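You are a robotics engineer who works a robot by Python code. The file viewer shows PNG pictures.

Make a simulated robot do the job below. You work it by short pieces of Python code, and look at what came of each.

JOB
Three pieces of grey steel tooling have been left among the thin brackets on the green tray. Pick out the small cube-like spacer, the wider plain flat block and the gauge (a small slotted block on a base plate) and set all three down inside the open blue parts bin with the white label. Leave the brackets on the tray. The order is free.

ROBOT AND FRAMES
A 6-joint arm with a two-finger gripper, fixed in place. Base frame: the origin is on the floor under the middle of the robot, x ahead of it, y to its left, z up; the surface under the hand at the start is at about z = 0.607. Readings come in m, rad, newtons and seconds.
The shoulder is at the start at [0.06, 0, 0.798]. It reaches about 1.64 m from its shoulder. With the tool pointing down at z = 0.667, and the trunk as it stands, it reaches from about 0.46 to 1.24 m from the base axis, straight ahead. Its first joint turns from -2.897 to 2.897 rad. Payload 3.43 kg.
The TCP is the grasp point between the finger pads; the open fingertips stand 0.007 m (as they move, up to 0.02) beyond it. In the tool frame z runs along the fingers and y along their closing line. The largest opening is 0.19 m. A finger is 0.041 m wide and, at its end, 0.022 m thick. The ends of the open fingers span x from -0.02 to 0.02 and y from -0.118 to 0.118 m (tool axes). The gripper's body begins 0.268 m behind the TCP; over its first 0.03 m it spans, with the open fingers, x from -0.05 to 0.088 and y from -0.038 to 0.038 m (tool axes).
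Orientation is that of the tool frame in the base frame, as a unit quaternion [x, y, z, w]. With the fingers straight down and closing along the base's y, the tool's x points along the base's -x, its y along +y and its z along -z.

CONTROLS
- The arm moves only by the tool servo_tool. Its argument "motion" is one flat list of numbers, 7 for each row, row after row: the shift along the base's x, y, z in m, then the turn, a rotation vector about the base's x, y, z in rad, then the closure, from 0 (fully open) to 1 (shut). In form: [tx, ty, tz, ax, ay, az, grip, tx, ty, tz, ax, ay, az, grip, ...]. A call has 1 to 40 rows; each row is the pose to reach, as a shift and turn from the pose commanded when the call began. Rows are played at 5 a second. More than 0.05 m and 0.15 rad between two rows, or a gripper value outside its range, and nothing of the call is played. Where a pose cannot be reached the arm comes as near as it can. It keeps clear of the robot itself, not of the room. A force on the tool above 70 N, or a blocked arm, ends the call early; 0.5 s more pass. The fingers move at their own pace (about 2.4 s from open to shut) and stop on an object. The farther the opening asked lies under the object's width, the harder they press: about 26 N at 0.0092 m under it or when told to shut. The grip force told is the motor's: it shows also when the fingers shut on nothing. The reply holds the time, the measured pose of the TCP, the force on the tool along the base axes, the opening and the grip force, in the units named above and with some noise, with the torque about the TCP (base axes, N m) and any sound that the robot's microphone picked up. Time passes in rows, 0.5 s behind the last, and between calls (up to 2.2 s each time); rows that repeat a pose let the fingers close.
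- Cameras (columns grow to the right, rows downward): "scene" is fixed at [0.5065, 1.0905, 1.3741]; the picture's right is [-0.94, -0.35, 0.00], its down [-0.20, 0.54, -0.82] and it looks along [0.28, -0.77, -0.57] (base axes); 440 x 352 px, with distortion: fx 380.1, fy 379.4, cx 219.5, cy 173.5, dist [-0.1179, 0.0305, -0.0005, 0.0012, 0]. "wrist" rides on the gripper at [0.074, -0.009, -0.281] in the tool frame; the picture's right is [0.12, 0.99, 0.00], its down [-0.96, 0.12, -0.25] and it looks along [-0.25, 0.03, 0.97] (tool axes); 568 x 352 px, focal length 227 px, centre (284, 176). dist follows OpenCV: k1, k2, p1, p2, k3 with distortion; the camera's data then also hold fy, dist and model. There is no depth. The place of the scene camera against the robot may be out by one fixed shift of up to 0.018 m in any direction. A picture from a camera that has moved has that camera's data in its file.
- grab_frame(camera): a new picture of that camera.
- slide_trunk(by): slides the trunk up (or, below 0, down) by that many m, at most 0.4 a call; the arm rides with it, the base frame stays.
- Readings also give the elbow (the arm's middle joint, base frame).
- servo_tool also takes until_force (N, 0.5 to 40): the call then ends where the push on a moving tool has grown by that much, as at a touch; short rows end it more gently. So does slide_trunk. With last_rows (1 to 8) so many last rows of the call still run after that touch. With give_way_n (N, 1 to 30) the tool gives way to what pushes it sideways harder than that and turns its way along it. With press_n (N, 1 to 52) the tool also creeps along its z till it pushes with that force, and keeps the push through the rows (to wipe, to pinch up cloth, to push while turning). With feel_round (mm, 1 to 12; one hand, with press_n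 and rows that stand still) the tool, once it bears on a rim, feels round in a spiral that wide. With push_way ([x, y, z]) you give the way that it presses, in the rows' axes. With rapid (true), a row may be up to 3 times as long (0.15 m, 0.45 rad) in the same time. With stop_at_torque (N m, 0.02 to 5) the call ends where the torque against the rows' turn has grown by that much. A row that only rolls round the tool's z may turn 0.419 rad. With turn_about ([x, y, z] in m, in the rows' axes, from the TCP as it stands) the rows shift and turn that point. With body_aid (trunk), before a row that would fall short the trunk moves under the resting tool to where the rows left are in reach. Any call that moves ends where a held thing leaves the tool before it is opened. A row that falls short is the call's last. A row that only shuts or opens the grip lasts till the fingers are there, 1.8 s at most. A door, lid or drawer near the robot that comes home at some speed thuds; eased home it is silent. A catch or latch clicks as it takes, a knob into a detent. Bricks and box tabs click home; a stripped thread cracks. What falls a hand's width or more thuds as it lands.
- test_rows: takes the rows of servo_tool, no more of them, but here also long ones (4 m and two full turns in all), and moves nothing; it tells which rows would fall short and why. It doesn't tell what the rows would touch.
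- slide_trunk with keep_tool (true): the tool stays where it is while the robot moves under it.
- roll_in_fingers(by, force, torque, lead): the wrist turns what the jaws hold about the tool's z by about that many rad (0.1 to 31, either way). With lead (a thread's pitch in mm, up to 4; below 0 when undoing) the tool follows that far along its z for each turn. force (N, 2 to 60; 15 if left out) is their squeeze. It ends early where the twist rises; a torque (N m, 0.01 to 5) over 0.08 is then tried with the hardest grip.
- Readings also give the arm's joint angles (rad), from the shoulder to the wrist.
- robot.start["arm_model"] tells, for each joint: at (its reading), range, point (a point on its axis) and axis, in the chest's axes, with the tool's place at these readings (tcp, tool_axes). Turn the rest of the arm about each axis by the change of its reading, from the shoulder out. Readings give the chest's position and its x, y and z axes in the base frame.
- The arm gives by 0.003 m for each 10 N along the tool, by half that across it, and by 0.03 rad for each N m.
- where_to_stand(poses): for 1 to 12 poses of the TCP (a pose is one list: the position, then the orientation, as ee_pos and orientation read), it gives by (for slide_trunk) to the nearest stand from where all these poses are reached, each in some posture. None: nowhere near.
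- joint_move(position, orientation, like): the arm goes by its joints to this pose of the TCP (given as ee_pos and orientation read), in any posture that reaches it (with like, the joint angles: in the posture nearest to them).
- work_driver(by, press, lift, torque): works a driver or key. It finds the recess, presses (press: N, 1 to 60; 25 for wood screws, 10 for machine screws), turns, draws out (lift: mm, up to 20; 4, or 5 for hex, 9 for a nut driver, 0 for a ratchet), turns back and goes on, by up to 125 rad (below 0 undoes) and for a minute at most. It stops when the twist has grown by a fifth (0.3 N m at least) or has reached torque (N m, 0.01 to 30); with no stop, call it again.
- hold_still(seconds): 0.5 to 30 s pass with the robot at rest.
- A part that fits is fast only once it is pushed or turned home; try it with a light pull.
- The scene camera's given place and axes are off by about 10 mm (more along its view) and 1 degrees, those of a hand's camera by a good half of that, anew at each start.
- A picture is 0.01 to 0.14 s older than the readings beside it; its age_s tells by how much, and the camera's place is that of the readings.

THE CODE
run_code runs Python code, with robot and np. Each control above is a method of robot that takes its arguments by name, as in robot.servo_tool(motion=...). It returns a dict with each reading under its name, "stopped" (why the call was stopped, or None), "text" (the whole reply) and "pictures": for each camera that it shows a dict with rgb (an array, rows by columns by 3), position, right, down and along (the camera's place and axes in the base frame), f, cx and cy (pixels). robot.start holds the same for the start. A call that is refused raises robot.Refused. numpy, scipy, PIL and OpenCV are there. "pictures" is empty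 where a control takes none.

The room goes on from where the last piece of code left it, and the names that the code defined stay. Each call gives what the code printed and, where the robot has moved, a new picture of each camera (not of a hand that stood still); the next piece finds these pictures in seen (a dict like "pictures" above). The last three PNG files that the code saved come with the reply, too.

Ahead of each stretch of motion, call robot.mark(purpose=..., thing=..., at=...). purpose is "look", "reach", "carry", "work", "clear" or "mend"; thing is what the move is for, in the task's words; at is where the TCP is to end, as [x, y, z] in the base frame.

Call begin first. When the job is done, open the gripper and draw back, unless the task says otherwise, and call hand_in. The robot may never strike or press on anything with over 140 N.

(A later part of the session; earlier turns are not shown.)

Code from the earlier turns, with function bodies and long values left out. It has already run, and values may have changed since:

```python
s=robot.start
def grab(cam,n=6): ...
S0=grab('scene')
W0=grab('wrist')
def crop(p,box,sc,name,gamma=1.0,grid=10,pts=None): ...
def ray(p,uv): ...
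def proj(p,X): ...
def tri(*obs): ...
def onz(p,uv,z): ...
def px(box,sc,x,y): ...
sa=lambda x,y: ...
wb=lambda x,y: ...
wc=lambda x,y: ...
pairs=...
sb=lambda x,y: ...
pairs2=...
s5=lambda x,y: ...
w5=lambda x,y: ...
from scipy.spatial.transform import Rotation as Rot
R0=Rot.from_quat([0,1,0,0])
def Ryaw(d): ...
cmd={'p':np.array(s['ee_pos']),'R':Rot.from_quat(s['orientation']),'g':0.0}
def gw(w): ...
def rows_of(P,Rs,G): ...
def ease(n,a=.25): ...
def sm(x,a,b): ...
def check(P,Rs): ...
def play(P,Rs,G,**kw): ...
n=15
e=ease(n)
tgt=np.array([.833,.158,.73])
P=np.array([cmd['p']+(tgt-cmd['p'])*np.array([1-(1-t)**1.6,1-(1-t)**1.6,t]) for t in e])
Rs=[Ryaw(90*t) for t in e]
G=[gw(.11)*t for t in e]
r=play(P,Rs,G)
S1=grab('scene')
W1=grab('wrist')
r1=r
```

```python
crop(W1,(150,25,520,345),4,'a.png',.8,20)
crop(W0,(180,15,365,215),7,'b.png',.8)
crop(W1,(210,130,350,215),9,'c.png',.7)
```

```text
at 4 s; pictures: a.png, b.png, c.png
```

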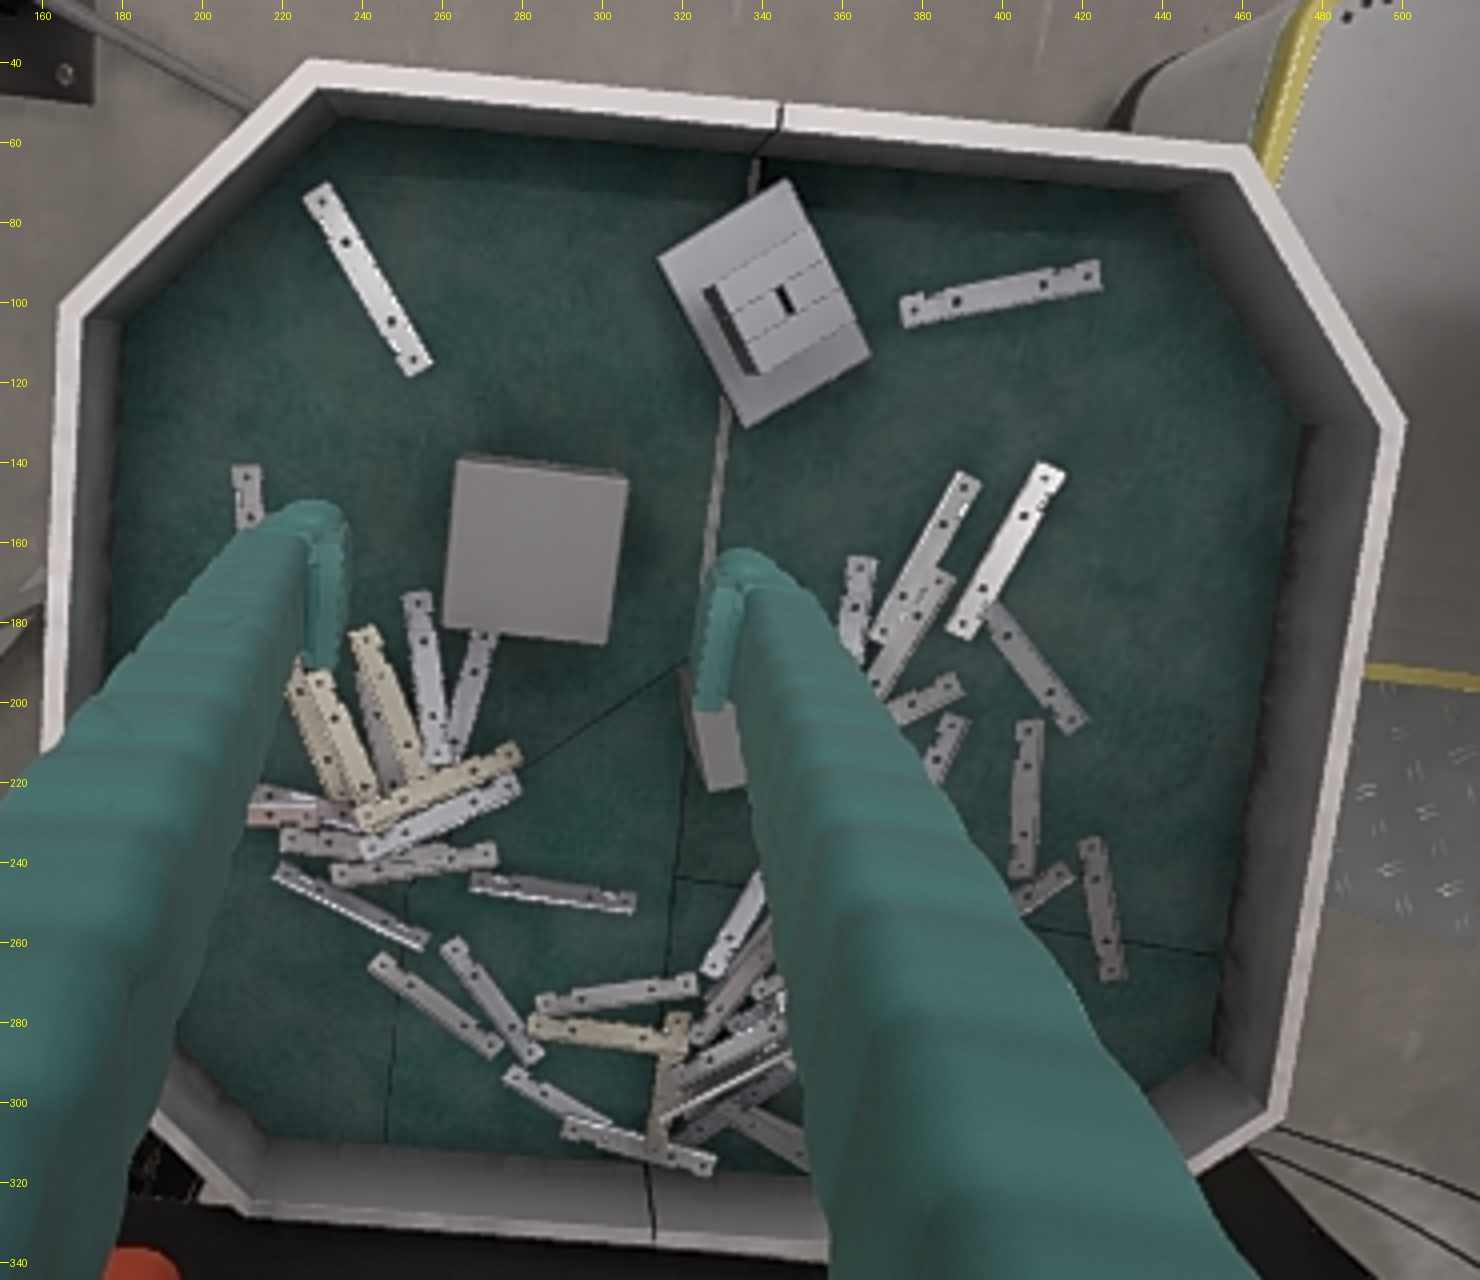

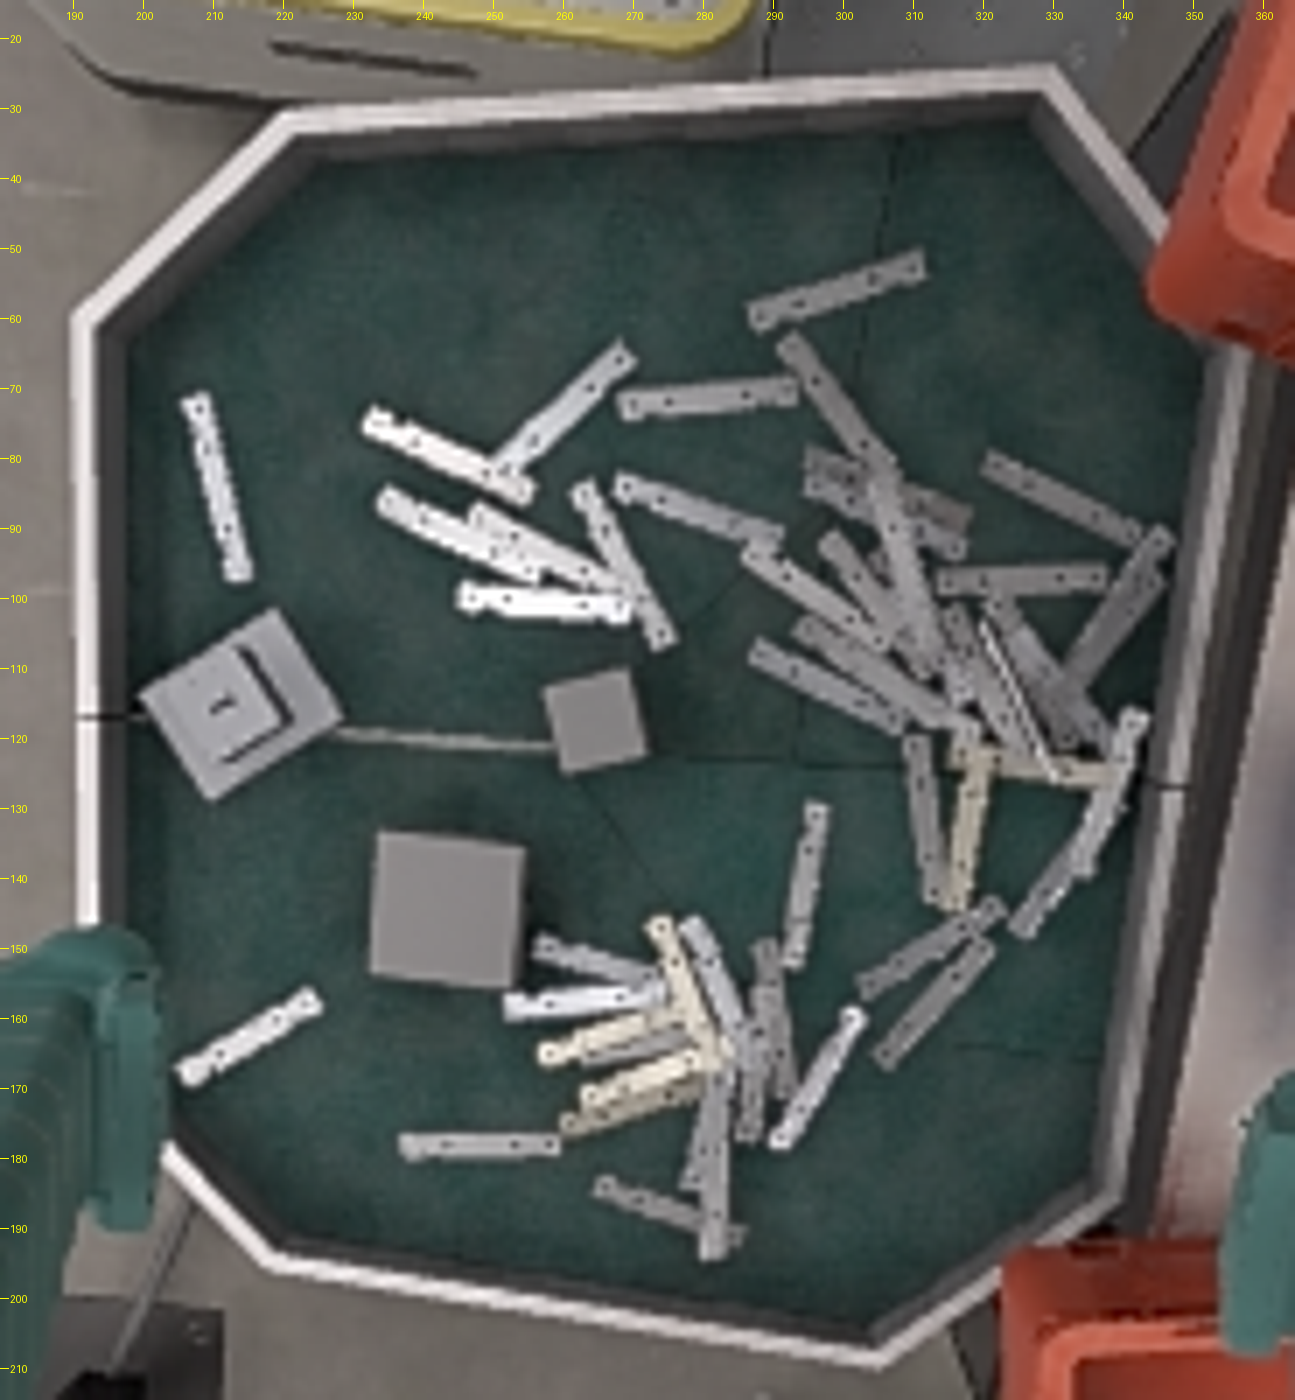

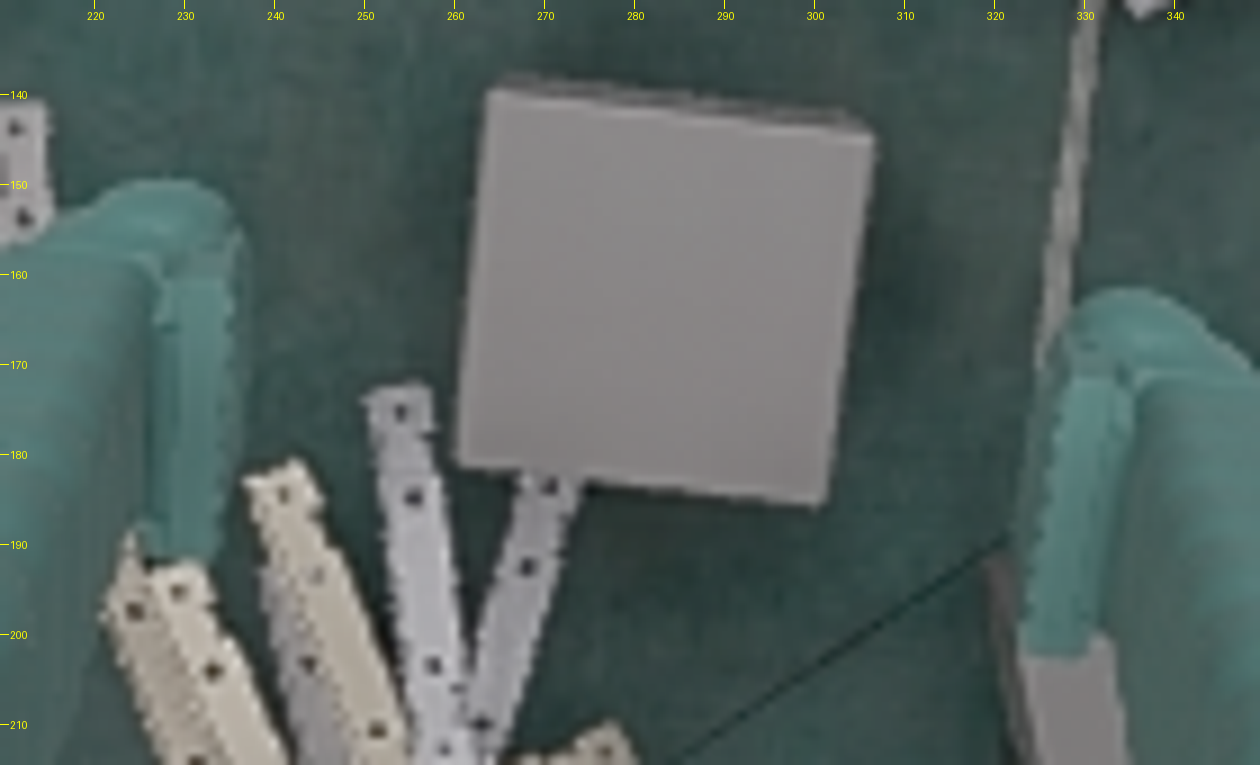

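```python
from scipy.optimize import least_squares
a1=lambda x,y:px((150,25),4,x,y); b0=lambda x,y:px((180,15),7,x,y); c1=lambda x,y:px((210,130),9,x,y); d1=lambda x,y:px((180,70),5,x,y)
views={'S':S0,'W0':W0,'W1':W1}
obs={k:{'S':a,'W0':b} for k,(a,b) in {**pairs,**pairs2}.items()}
for k,v in {'blk -x-y':c1(877,134),'blk -x+y':c1(825,507),'blk +x+y':c1(455,465),'blk +x-y':c1(486,88),'g slot':d1(832,150),'plate +y':d1(782,310),'plate -x':d1(939,217),'plate +x':d1(670,97),'gtop +y':d1(802,243),'gtop +x':d1(745,128),'gtop -x':d1(918,177),'cube +x+y':d1(735,766)}.items(): obs[k]['W1']=v
obs.update({'plate -y':{'W0':wb(62,252),'W1':a1(787,178)},
'seam':{'S':sa(820,118),'W0':b0(86,717),'W1':a1(780,116)},
'c1':{'S':s5(1030,155),'W0':b0(83,322),'W1':a1(1241,159)},'c2':{'S':s5(1140,247),'W0':b0(289,124),'W1':a1(1393,424)},'c3':{'S':s5(410,120),'W0':b0(271,1260),'W1':a1(71,311)},
'c4':{'S':s5(571,77),'W1':a1(313,73)},'c5':{'W0':b0(1049,77),'W1':a1(1275,1114)},'seam2':{'W0':b0(1184,788),'W1':a1(654,1238)},
'h1':{'W0':b0(306,1001),'W1':a1(413,360)},'h2':{'W0':b0(220,1057),'W1':a1(346,242)},'h3':{'W0':b0(199,409),'W1':a1(1087,276)},'h4':{'W0':b0(227,528),'W1':a1(957,301)},
'h5':{'W0':b0(471,598),'W1':a1(860,568)},'h6':{'W0':b0(549,1004),'W1':a1(424,641)},'h7':{'W0':b0(549,948),'W1':a1(484,636)},'h8':{'W0':b0(619,360),'W1':a1(1070,719)},'h9':{'W0':b0(759,315),'W1':a1(1090,848)},'h10':{'W0':b0(910,268),'W1':a1(1111,971)},'h11':{'W0':b0(815,815),'W1':a1(626,901)},'h12':{'W0':b0(447,1145),'W1':a1(250,517)},
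'rail':{'S':(111,127),'W0':(284,268)}})
e0=lambda x,y:px((150,120),4,x,y)
# symmetric finger features (left,right) in wrist pictures
fing=[(c1(172,179),c1(1128,287)),(c1(183,562),c1(1057,656)),(c1(198,278),c1(1090,378)),(e0(178,109),e0(874,190)),(e0(191,283),e0(835,353))]
Rt=Rot.from_quat(r1['orientation']).as_matrix()
camT={'position':Rt.T@(W1['position']-r1['ee_pos']),'right':Rt.T@W1['right'],'down':Rt.T@W1['down'],'along':Rt.T@W1['along'],'f':226.9,'cx':284,'cy':176}
def adj(p,d):
    M=np.array([p['right'],p['down'],p['along']]).T; q=dict(p)
    M2=M@Rot.from_rotvec(d[3:6]).as_matrix()
    q.update(position=p['position']+M@d[:3],right=M2[:,0],down=M2[:,1],along=M2[:,2]); return q
flat=[['h1','h2','h3','h4','h8','h9','h10','h11','h12','h7'],['c1','c2','c3','c4','c5','seam'],['rim -x-y','rim +x-y','rim -x+y','rim +x+y']]
def bundle():
    names=list(obs); wv=[v for v in views if v!='S']
    X0=np.array([tri(*[(views[v],uv) for v,uv in obs[k].items()])[0] for k in names])
    F0=np.array([[.02,.066,0],[-.02,.058,-.02],[.018,.058,-.02],[.02,.106,-.01],[-.02,.097,-.03]])
    nw=12+6*len(wv)
    def cams(x):
        c={'S':adj(S0,x[:6])}
        for i,v in enumerate(wv): c[v]=adj(adj(views[v],x[12+6*i:18+6*i]),x[6:12])
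        return c
    def res(x):
        c=cams(x); F=x[nw:nw+15].reshape(5,3); X=x[nw+15:].reshape(-1,3); o=[]
        o+=list(x[:6]/[.01,.01,.014,.012,.012,.012])+list(x[6:12]/[.005,.005,.007,.008,.008,.008])+list(x[12:nw]/np.tile([.0005]*3+[.0012]*3,len(wv)))
        for k,Xk in zip(names,X):
            for v,uv in obs[k].items(): o+=list((proj(c[v],Xk)-uv)/.4)
        ct=adj(camT,x[6:12])
        for f,f0,(l,rr) in zip(F,F0,fing):
            o+=list((proj(ct,f*[1,-1,1])-l)/[1,.5])+list((proj(ct,f)-rr)/[1,.5])+list((f-f0)/[.002,.006,.007])
        for g in flat:
            z=np.array([X[names.index(k)][2] for k in g]); o+=list((z-z.mean())/.001)
        return np.array(o)
    sol=least_squares(res,np.r_[np.zeros(nw),F0.ravel(),X0.ravel()],loss='soft_l1',f_scale=2,x_scale=.005)
    x=sol.x; cov=np.linalg.inv(sol.jac.T@sol.jac); sd=np.sqrt(np.diag(cov))
    print('cost',sol.cost,len(sol.fun),len(x)); print('S',x[:6],'W',x[6:12],sd[6:12]); print(x[nw:nw+15].reshape(5,3))
    return x,cams(x),dict(zip(names,x[nw+15:].reshape(-1,3))),dict(zip(names,sd[nw+15:].reshape(-1,3)))
x,C,X,SD=bundle()
for k in X: print(k,X[k],SD[k])
print([proj(C['S'],[.8322+d,.1595,.7286-.016]) for d in(.066,-.066)],[proj(C['S'],[.8,.2884+y,1.1198]) for y in(-.106,.106)])
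```

```text
cost 25.287654890197345 283 168
S [-0.0046 -0.0046 -0.0113  0.0049  0.0067  0.0087] W [ 0.0051  0.0058  0.0031  0.0028 -0.0017  0.0046] [0.0009 0.0015 0.0046 0.0026 0.0025 0.0022]
[[ 0.0241  0.0676  0.0063]
 [-0.0209  0.0577 -0.0244]
 [ 0.0167  0.0574 -0.0226]
 [ 0.0238  0.1072 -0.0037]
 [-0.0206  0.0933 -0.0316]]
cube -x-y [0.7226 0.1983 0.6586] [0.0013 0.0017 0.005 ]
cube -x+y [0.7102 0.2364 0.6605] [0.0012 0.0017 0.005 ]
cube +x+y [0.747  0.249  0.6602] [0.001  0.0012 0.0046]
cube +x-y [0.7604 0.2111 0.6583] [0.0012 0.0017 0.005 ]
blk -x-y [0.7956 0.1258 0.6443] [0.0009 0.0013 0.0048]
blk -x+y [0.7957 0.195  0.6448] [0.0009 0.0012 0.0047]
blk +x+y [0.8641 0.1945 0.6454] [0.0009 0.0012 0.0048]
blk +x-y [0.8648 0.1256 0.6441] [0.0009 0.0013 0.0049]
g slot [0.7473 0.0522 0.6495] [0.001  0.0014 0.0049]
plate +y [0.7473 0.1012 0.6182] [0.001  0.0014 0.0049]
plate -x [0.701  0.0658 0.6191] [0.0011 0.0014 0.0049]
plate +x [0.7943 0.0387 0.6181] [0.001  0.0015 0.0051]
gtop +y [0.7517 0.0799 0.6496] [0.001  0.0014 0.0048]
gtop -x [0.7204 0.0569 0.6506] [0.0011 0.0014 0.0048]
gtop +x [0.7743 0.0495 0.6507] [0.001  0.0015 0.0049]
rim -x-y [0.6903 0.5511 0.8482] [0.0014 0.0017 0.0048]
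rim +x-y [0.8341 0.5696 0.8485] [0.0014 0.0017 0.0048]
rim -x+y [0.6595 0.7795 0.8485] [0.0018 0.0028 0.0048]
rim +x+y [0.8051 0.7987 0.8491] [0.0018 0.0028 0.0048]
hole [0.6721 0.6068 0.7243] [0.0015 0.0019 0.0049]
lip +x [0.795  0.7963 0.7941] [0.0018 0.0026 0.0049]
lip -x [0.6717 0.7817 0.7931] [0.0018 0.0026 0.0048]
plate -y [0.7486 0.005  0.6241] [0.0015 0.002  0.0071]
seam [ 0.7603 -0.0095  0.6483] [0.001  0.0016 0.0047]
c1 [ 0.5929 -0.0141  0.6489] [0.0014 0.0016 0.0047]
c2 [0.507  0.0706 0.6495] [0.0016 0.0015 0.0046]
c3 [1.014  0.0865 0.6487] [0.0013 0.0015 0.0047]
c4 [ 0.9272 -0.0044  0.6488] [0.0011 0.0017 0.0047]
c5 [0.4515 0.3871 0.6485] [0.0017 0.0017 0.0047]
seam2 [0.7319 0.4986 0.6449] [0.0014 0.0021 0.0053]
h1 [0.8889 0.0894 0.613 ] [0.001  0.0014 0.0049]
h2 [0.9203 0.0465 0.6129] [0.0011 0.0015 0.0049]
h3 [0.6176 0.0253 0.6129] [0.0014 0.0015 0.0048]
h4 [0.6681 0.0407 0.6129] [0.0013 0.0015 0.0048]
h5 [0.6854 0.1559 0.6128] [0.0015 0.0014 0.0057]
h6 [0.8741 0.2103 0.617 ] [0.0011 0.0015 0.006 ]
h7 [0.8476 0.2064 0.6127] [0.001  0.0013 0.0049]
h8 [0.5747 0.215  0.6126] [0.0015 0.0014 0.0048]
h9 [0.5486 0.2777 0.6129] [0.0015 0.0015 0.0048]
h10 [0.5209 0.3427 0.613 ] [0.0016 0.0016 0.0048]
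h11 [0.7659 0.3316 0.6132] [0.0011 0.0014 0.0048]
h12 [0.9548 0.1639 0.6128] [0.0012 0.0013 0.0049]
rail [1.1006 0.3287 0.8995] [0.0023 0.0014 0.0051]
[array([203.9274, 165.0839]), array([243.4754, 172.8276])] [array([232.9565,  41.853 ]), array([201.3215,  68.5702])]
at 4 s; pictures: none, as the robot has not moved
```

```python
robot.mark(purpose='reach',thing='wider plain flat block',at=[.830,.160,.631])
off=cmd['p']-np.array(r1['ee_pos'])
tgt=np.array([.830,.160,.6315])+off
n=7;e=ease(n,.4)
P=[cmd['p']+(tgt-cmd['p'])*t for t in e]; G=[gw(.11-.02*t) for t in e]
P+=[tgt]*2; G+=[1,1]; Rs=[Ryaw(90)]*len(P)
r=play(P,Rs,G); r2=r
S2=grab('scene');W2=grab('wrist')
crop(W2,(180,70,420,260),5,'a.png',.8)
crop(S2,(180,140,290,230),10,'b.png',.7)
```

```text
time: 7.5
ee_pos: [0.8285, 0.159, 0.631]
orientation: [0.707, -0.707, -0.003, -0.003]
wrist_force: [-0.9, -1.3, 2.2]
mean force: [0.47, -0.44, 0.3]
torque: [-0.04, 0.0, -0.15]
grip_width: 0.0699
finger_force: 25.3
joint angles: [-0.218, 0.536, 0.0, 1.85, -0.009, 0.757, -1.346]
elbow: [0.4526, 0.0868, 1.3824]
joints allow a turn about the tool's z of: [4.363, -1.571]
trunk travel left (down, up): [-0.173, 0.067]
chest position: [0.0005, -0.01, 0.7997]
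chest axes: [[1.0, -0.0001, -0.0001], [0.0001, 0.9999, 0.0127], [0.0001, -0.0127, 0.9999]]
at 8 s; pictures: scene, wrist, a.png, b.png
```

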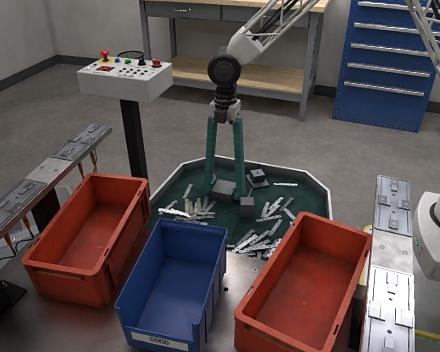

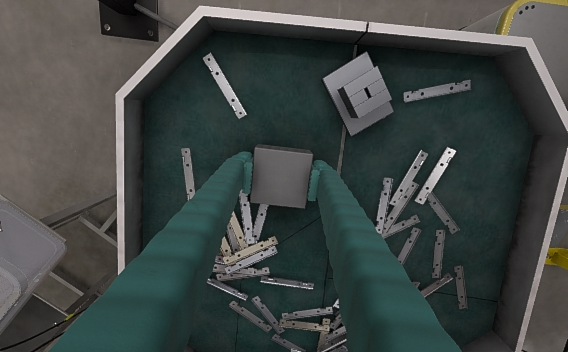

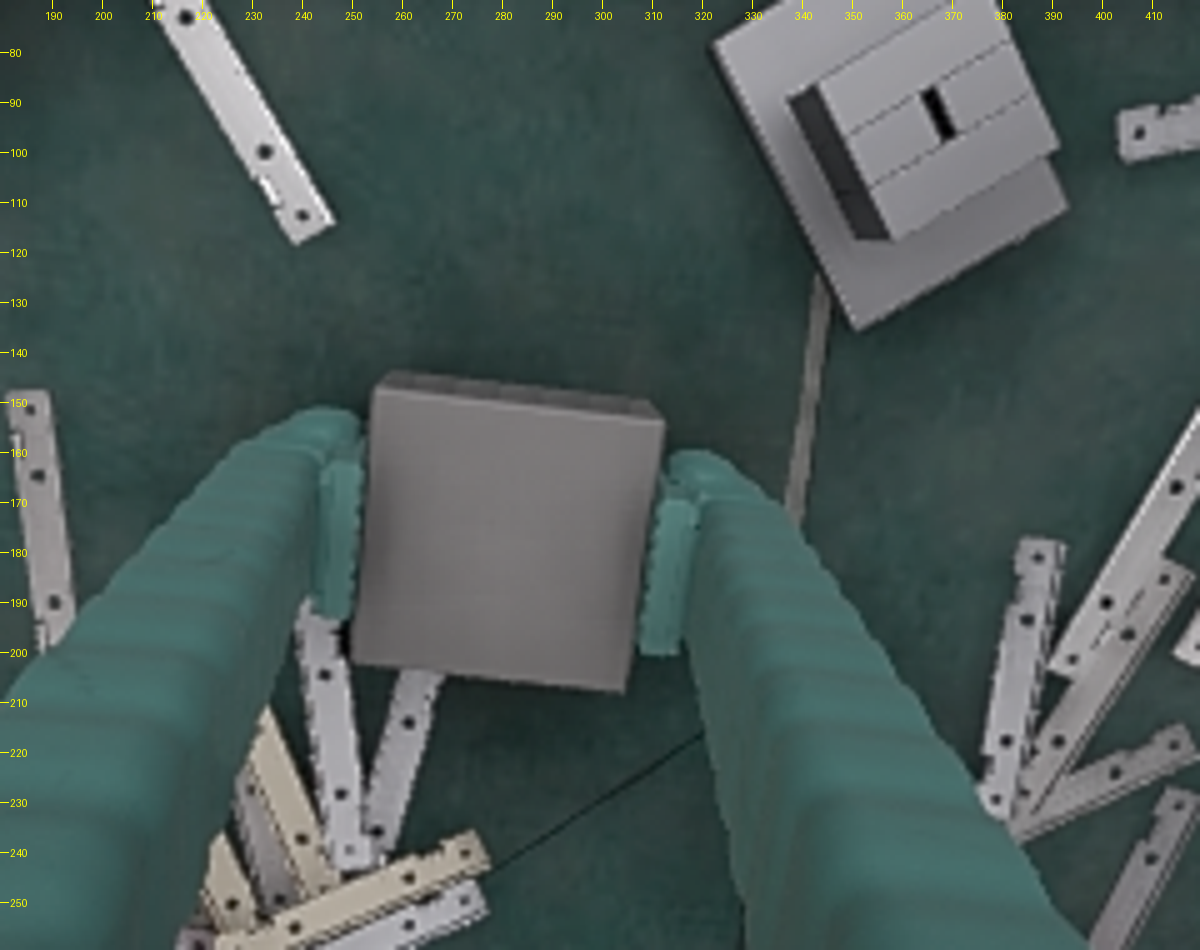

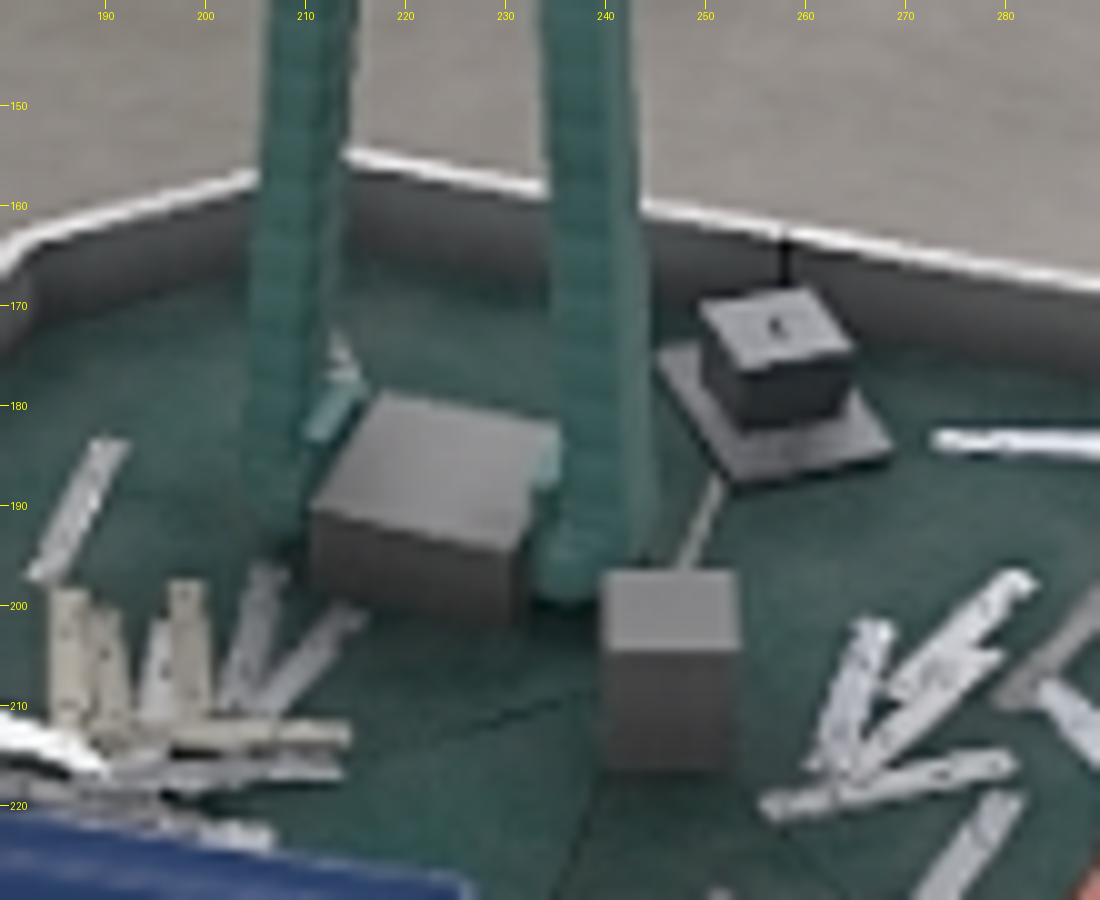

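```python
def bez(ctrl,n,a=.3):
    from math import comb
    c=np.array(ctrl,float); k=len(c)-1; t=np.linspace(0,1,1001)
    B=sum(comb(k,i)*(t**i*(1-t)**(k-i))[:,None]*c[i] for i in range(k+1))
    L=np.r_[0,np.cumsum(np.linalg.norm(np.diff(B,axis=0),axis=1))]; e=ease(n,a)
    return np.array([np.interp(e*L[-1],L,B[:,j]) for j in range(3)]).T,e
p0=cmd['p']; top=np.array([.748,.670,.905])
P,e=bez([p0,p0+[0,0,.17],[.81,.22,.98],[.75,.56,.97],top],24,.35)
Rs=[Ryaw(90+(7.4-90)*t) for t in sm(e,.07,.97)]; G=[1]*len(P)
print(P,check(P,Rs)); t=robot.test_rows(motion=rows_of(P,Rs,G))['text']; print(t)
assert 'every row' in t and P[P[:,1]>.44][:,2].min()>.89
robot.mark(purpose='carry',thing='wider plain flat block',at=[.748,.670,.75])
r=play(P,Rs,G); r3=r
S3=grab('scene');W3=grab('wrist')
crop(W3,(170,80,400,260),6,'a.png',.6)
crop(S3,(100,170,250,352),6,'b.png',.7)
```

```text
[[0.8308 0.1585 0.6366]
 [0.8307 0.1587 0.6476]
 [0.8305 0.1594 0.6654]
 [0.8299 0.1615 0.6894]
 [0.8287 0.1661 0.7185]
 [0.8265 0.1744 0.7512]
 [0.8233 0.1878 0.7856]
 [0.819  0.207  0.8192]
 [0.8137 0.2317 0.8495]
 [0.8078 0.261  0.8754]
 [0.8014 0.2937 0.8966]
 [0.7949 0.3289 0.9133]
 [0.7882 0.3659 0.9259]
 [0.7817 0.4038 0.9347]
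 [0.7754 0.4425 0.9401]
 [0.7693 0.4815 0.9424]
 [0.7636 0.52   0.9417]
 [0.7587 0.5565 0.9385]
 [0.7546 0.5897 0.933 ]
 [0.7515 0.6181 0.9261]
 [0.7495 0.6408 0.9187]
 [0.7485 0.6572 0.9118]
 [0.7481 0.6668 0.9068]
 [0.748  0.67   0.905 ]] (np.float64(0.03954870090082775), 0.13404909158901646)
every row is in reach
time: 12.6
ee_pos: [0.7483, 0.6723, 0.9052]
orientation: [-0.064, 0.998, -0.003, 0.001]
wrist_force: [0.4, 0.5, -13.2]
torque: [-0.01, -0.01, -0.01]
grip_width: 0.0699
finger_force: 25.0
joint angles: [-0.789, 0.635, 0.0, 1.082, -0.016, 1.431, 0.663]
elbow: [0.3839, 0.3236, 1.3371]
joints allow a turn about the tool's z of: [2.269, -3.665]
trunk travel left (down, up): [-0.173, 0.067]
chest position: [0.0007, -0.0096, 0.7997]
chest axes: [[1.0, 0.0, -0.0004], [0.0, 0.9999, 0.0121], [0.0004, -0.0121, 0.9999]]
at 13 s; pictures: scene, wrist, a.png, b.png
```

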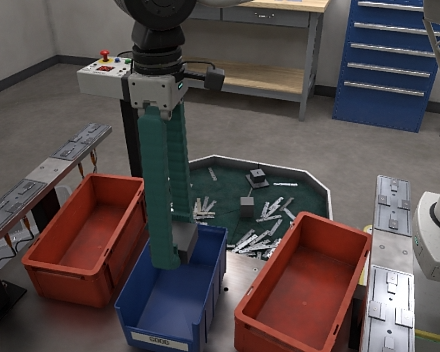

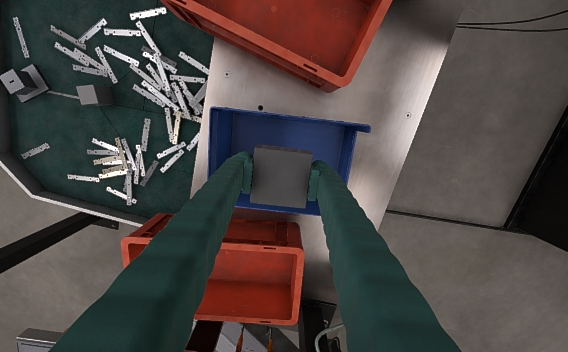

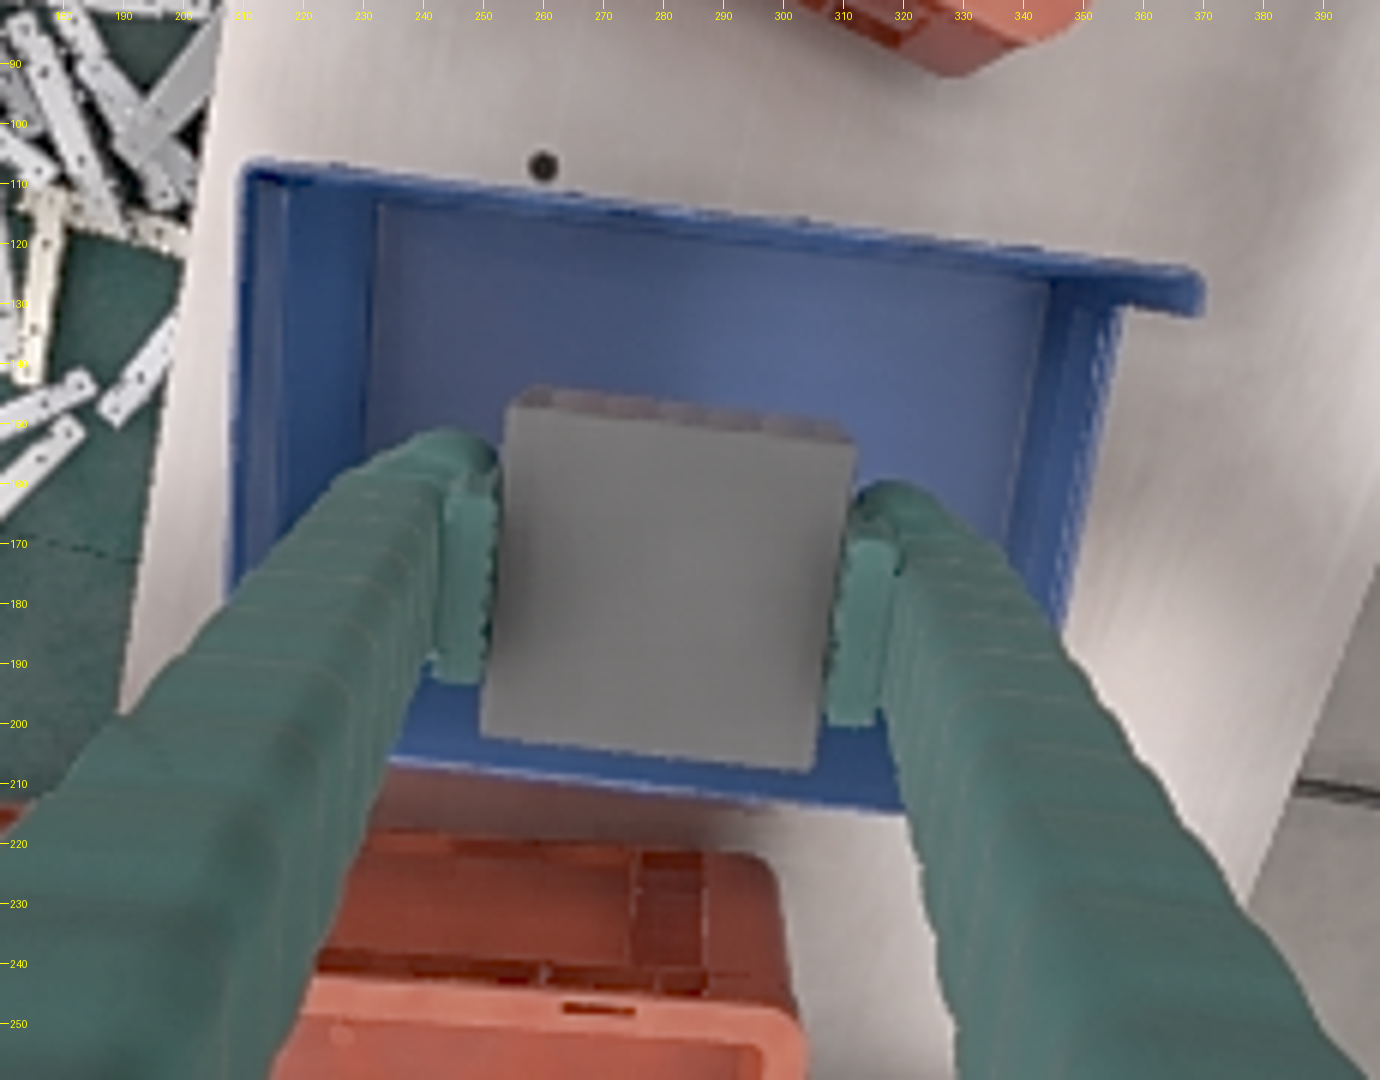

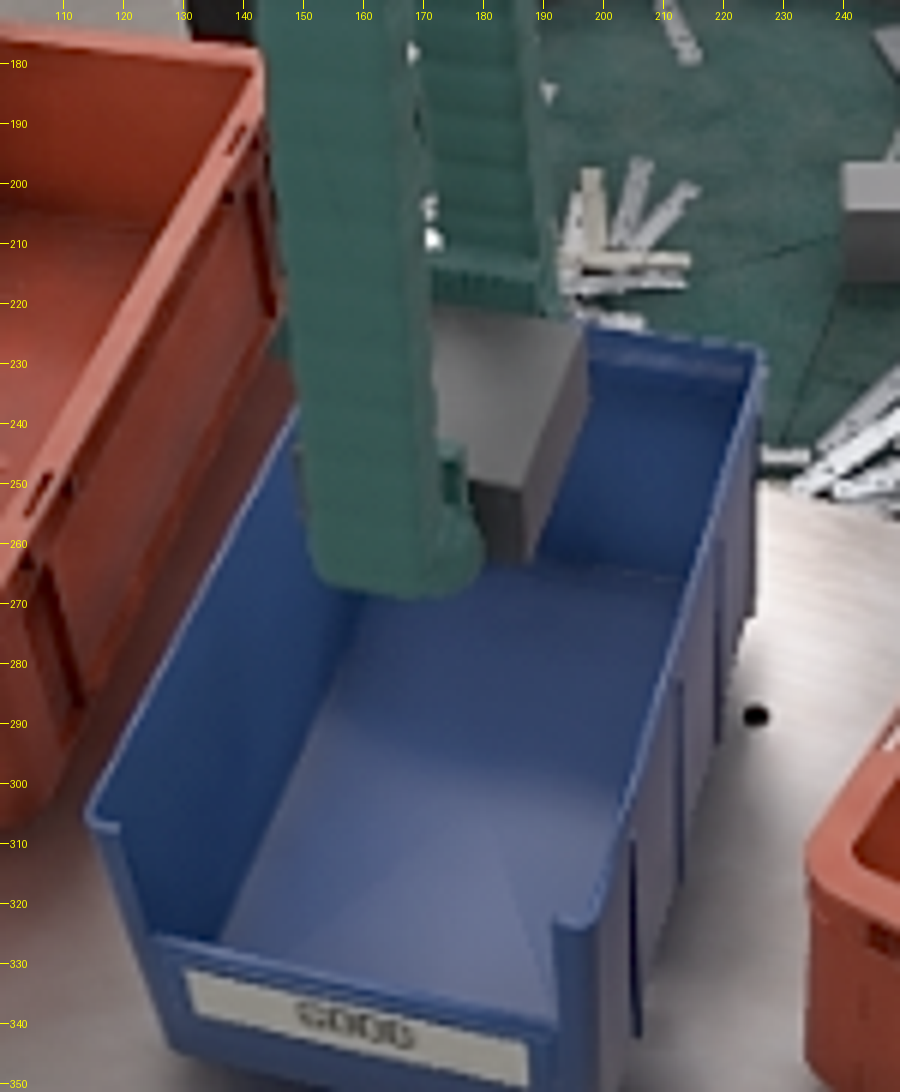

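```python
f3=lambda x,y:px((170,80),6,x,y)
views['W2']=W2; views['W3']=W3
for k,v in {'g slot':d1(938,114),'plate +y':d1(858,332),'plate -x':d1(1070,208),'plate +x':d1(711,42),'gtop +y':d1(893,240),'gtop +x':d1(816,81),'gtop -x':d1(1061,146),'h1':d1(302,215),'h2':d1(186,17),'h5':d1(1038,557),'h6':d1(325,674),'h12':d1(38,475)}.items(): obs[k]['W2']=v
for k,v in {'hole':f3(543,167),'rim -x-y':f3(243,160),'rim -x+y':f3(1207,270),'lip -x':f3(1127,305)}.items(): obs[k]['W3']=v
obs['floor -x+y']={'W0':wc(742,192),'W3':f3(1048,283)}
x,C,X,SD=bundle()
for k in X: print(k,X[k],SD[k])
th=np.radians(7.4); Bc=np.array([.7473,.6747]); ua=np.array([np.cos(th),np.sin(th)]); us=np.array([-np.sin(th),np.cos(th)])
def inbin(p): return np.array([(p[:2]-Bc)@ua,(p[:2]-Bc)@us,p[2]])
zr=X['rim -x-y'][2]; zf=X['hole'][2]+.004
for n,v,uv,z in [('floor--','W3',f3(380,205),zf),('floor-+','W3',f3(1048,283),zf),('floor back','W3',f3(365,455),zf),('floor front','W3',f3(1005,545),zf),('floor+-','S',sb(430,377),zf),('floor++','W0',wc(692,508),zf),('ledge','W3',f3(284,300),zr-.012),('ledge','W3',f3(276,530),zr-.012),('rim+x','W3',f3(400,758),zr),('rim+x','W3',f3(890,808),zr),('rim-x','W3',f3(400,185),zr),('rim-x','W3',f3(1000,255),zr),('lip in','W3',f3(1088,400),X['lip -x'][2]),('back in','W3',f3(245,400),zr)]:
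    print(n,inbin(onz(C[v],uv,z)))
print(inbin(np.array(r3['ee_pos'])))
```

```text
cost 29.846428124524564 331 183
S [-0.0054 -0.0019 -0.0137  0.0068  0.0071  0.0082] W [ 0.0051  0.0057  0.0023  0.0027 -0.0015  0.0048] [0.0008 0.0014 0.0043 0.0023 0.0021 0.0018]
[[ 0.0242  0.0677  0.0063]
 [-0.0209  0.0579 -0.0245]
 [ 0.0167  0.0575 -0.0225]
 [ 0.0239  0.1074 -0.0038]
 [-0.0206  0.0936 -0.0317]]
cube -x-y [0.7225 0.1986 0.6581] [0.0012 0.0017 0.0047]
cube -x+y [0.71   0.2368 0.6599] [0.0011 0.0016 0.0047]
cube +x+y [0.7468 0.2496 0.6598] [0.0008 0.001  0.0044]
cube +x-y [0.7604 0.2115 0.6577] [0.0011 0.0016 0.0047]
blk -x-y [0.7956 0.126  0.644 ] [0.0008 0.0011 0.0045]
blk -x+y [0.7957 0.1954 0.6444] [0.0008 0.0011 0.0044]
blk +x+y [0.8643 0.1949 0.645 ] [0.0008 0.001  0.0045]
blk +x-y [0.8649 0.1258 0.6438] [0.0008 0.0011 0.0046]
g slot [0.7473 0.0527 0.6492] [0.0009 0.0012 0.0046]
plate +y [0.747  0.1018 0.6186] [0.0008 0.0011 0.0046]
plate -x [0.7009 0.0662 0.6192] [0.001  0.0012 0.0045]
plate +x [0.7942 0.0388 0.618 ] [0.0008 0.0012 0.0048]
gtop +y [0.7518 0.0799 0.649 ] [0.0008 0.0011 0.0045]
gtop -x [0.7202 0.0567 0.6505] [0.001  0.0012 0.0045]
gtop +x [0.7747 0.0494 0.6499] [0.0008 0.0012 0.0047]
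rim -x-y [0.6901 0.5524 0.8473] [0.001  0.0009 0.0043]
rim +x-y [0.8343 0.571  0.8476] [0.0012 0.0011 0.0043]
rim -x+y [0.6593 0.7819 0.8477] [0.0013 0.0012 0.0043]
rim +x+y [0.805  0.8009 0.8482] [0.0014 0.0013 0.0043]
hole [0.6722 0.6079 0.7231] [0.0011 0.001  0.0044]
lip +x [0.7949 0.7984 0.7931] [0.0014 0.0013 0.0044]
lip -x [0.671  0.7837 0.7922] [0.0013 0.0012 0.0043]
plate -y [0.7485 0.005  0.6237] [0.0014 0.0019 0.0069]
seam [ 0.7602 -0.0094  0.6483] [0.0009 0.0014 0.0045]
c1 [ 0.5926 -0.014   0.6488] [0.0012 0.0014 0.0044]
c2 [0.5065 0.0708 0.6494] [0.0013 0.0014 0.0044]
c3 [1.0143 0.0866 0.6486] [0.0011 0.0012 0.0045]
c4 [ 0.9274 -0.0044  0.6487] [0.001  0.0014 0.0045]
c5 [0.451  0.3877 0.6486] [0.0014 0.0015 0.0045]
seam2 [0.7318 0.4992 0.6451] [0.0011 0.002  0.005 ]
h1 [0.8892 0.0895 0.6128] [0.0008 0.0011 0.0046]
h2 [0.9202 0.0467 0.6127] [0.0009 0.0012 0.0046]
h3 [0.6173 0.0254 0.6127] [0.0013 0.0014 0.0045]
h4 [0.6679 0.0408 0.6127] [0.0011 0.0013 0.0046]
h5 [0.6852 0.1561 0.6126] [0.0013 0.0012 0.005 ]
h6 [0.8744 0.2107 0.6158] [0.0008 0.0014 0.0053]
h7 [0.8477 0.2068 0.6125] [0.0009 0.0011 0.0046]
h8 [0.5744 0.2154 0.6125] [0.0013 0.0013 0.0045]
h9 [0.5482 0.2782 0.6128] [0.0013 0.0014 0.0045]
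h10 [0.5205 0.3433 0.6129] [0.0014 0.0014 0.0045]
h11 [0.7659 0.3322 0.613 ] [0.001  0.0013 0.0046]
h12 [0.9549 0.1642 0.6126] [0.0009 0.001  0.0046]
rail [1.1016 0.3292 0.8988] [0.0019 0.0012 0.0048]
floor -x+y [0.6688 0.7757 0.7312] [0.0013 0.0018 0.0052]
floor-- [-0.0648 -0.1079  0.7271]
floor-+ [-0.065   0.1113  0.7271]
floor back [ 0.0175 -0.1083  0.7271]
floor front [0.0235 0.1123 0.7271]
floor+- [ 0.0682 -0.1097  0.7271]
floor++ [0.0682 0.1144 0.7271]
ledge [-0.0399 -0.1064  0.8353]
ledge [ 0.0197 -0.1061  0.8353]
rim+x [ 0.0747 -0.0676  0.8473]
rim+x [0.0738 0.0633 0.8473]
rim-x [-0.071  -0.0765  0.8473]
rim-x [-0.0711  0.068   0.8473]
lip in [-0.0344  0.1119  0.7922]
back in [-0.0155 -0.1115  0.8473]
[ 0.0007 -0.0025  0.9052]
at 13 s; pictures: none, as the robot has not moved
```

```python
def binpt(a,s_,z): return np.r_[Bc+a*ua+s_*us,z]
off=cmd['p']-np.array(r3['ee_pos'])
tgt=binpt(.001,-.005,.763)+off*.7
robot.mark(purpose='carry',thing='wider plain flat block',at=[float(v) for v in binpt(.001,-.005,.748)])
n=8;e=ease(n,.45);P=[cmd['p']+(tgt-cmd['p'])*t for t in e]
r=play(P,[Ryaw(7.4)]*n,[1]*n)
print(inbin(np.array(r['ee_pos'])))
if not r['stopped']:
    P=[tgt-[0,0,.003*(i+1)] for i in range(10)]
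    r=play(P,[Ryaw(7.4)]*10,[1]*10,until_force=7)
r4=r
S4=grab('scene');W4=grab('wrist')
crop(W4,(140,60,440,280),4,'a.png',.6)
```

```text
time: 14.7
ee_pos: [0.7494, 0.6705, 0.7615]
orientation: [-0.064, 0.998, -0.002, 0.001]
wrist_force: [0.4, 0.7, -12.8]
torque: [0.01, -0.01, 0.01]
grip_width: 0.0699
finger_force: 25.4
joint angles: [-0.784, 0.675, 0.0, 1.292, -0.016, 1.182, 0.661]
elbow: [0.3976, 0.3369, 1.3192]
joints allow a turn about the tool's z of: [2.269, -3.665]
trunk travel left (down, up): [-0.173, 0.067]
chest position: [0.0007, -0.0096, 0.7997]
chest axes: [[1.0, 0.0, -0.0004], [0.0, 0.9999, 0.0122], [0.0004, -0.0122, 0.9999]]
[ 0.0015 -0.0044  0.7615]
time: 16.5
ee_pos: [0.7483, 0.6699, 0.748]
orientation: [-0.064, 0.998, -0.002, 0.001]
wrist_force: [0.6, 0.3, -13.0]
torque: [0.02, -0.03, 0.01]
grip_width: 0.0699
finger_force: 26.2
joint angles: [-0.785, 0.681, 0.0, 1.311, -0.016, 1.159, 0.663]
elbow: [0.3983, 0.342, 1.3188]
joints allow a turn about the tool's z of: [2.269, -3.665]
trunk travel left (down, up): [-0.173, 0.067]
chest position: [0.0007, -0.0096, 0.7997]
chest axes: [[1.0, 0.0, -0.0004], [0.0, 0.9999, 0.0122], [0.0004, -0.0122, 0.9999]]
stopped in row 7: the force on the tool changed by as much as was asked; the commanded pose now lies on the row's line, as far along as the tool got
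at 16 s; pictures: scene, wrist, a.png
```

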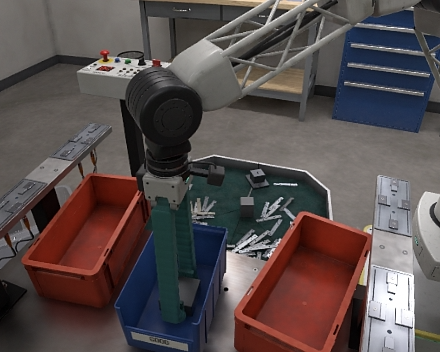

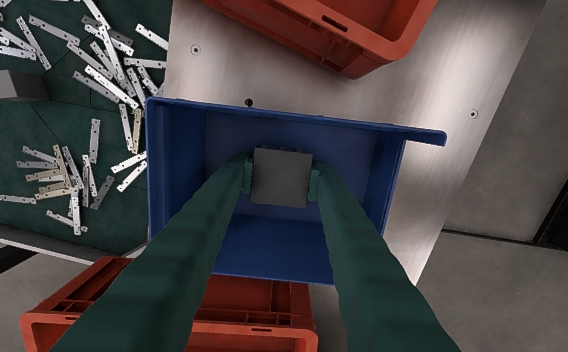

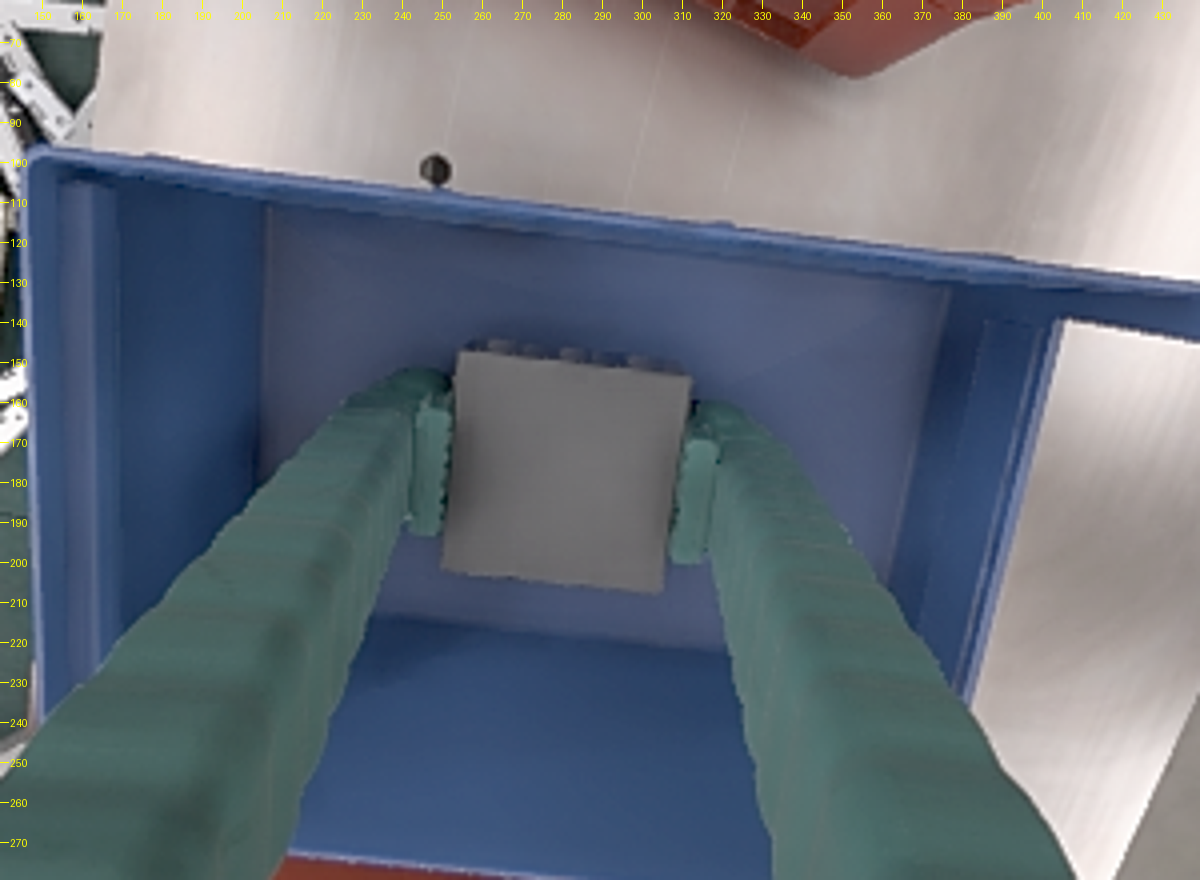

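```python
def fingerpoly(r,cam,t=.022,zs=(.018,-.02),w=None):
    R=Rot.from_quat(r['orientation']); p=np.array(r['ee_pos']); w=(w or r['grip_width'])/2; out=[]
    for sg in(1,-1):
        for z in zs:
            out.append([proj(cam,p+R.apply([a,sg*b,z])) for a,b in((.0205,w),(.0205,w+t),(-.0205,w+t),(-.0205,w),(.0205,w))])
    return out
crop(S1,(185,130,265,185),16,'a.png',.6,pts=fingerpoly(r1,C['S'],zs=(.016,-.02)))
dd=np.clip(np.abs(S1['rgb'].astype(float)-S0['rgb'])*5,0,255).astype(np.uint8)
crop(dd,(185,130,265,185),16,'b.png',1)
crop(W2,(300,10,430,145),9,'c.png',.6)
```

```text
at 16 s; pictures: a.png, b.png, c.png
```

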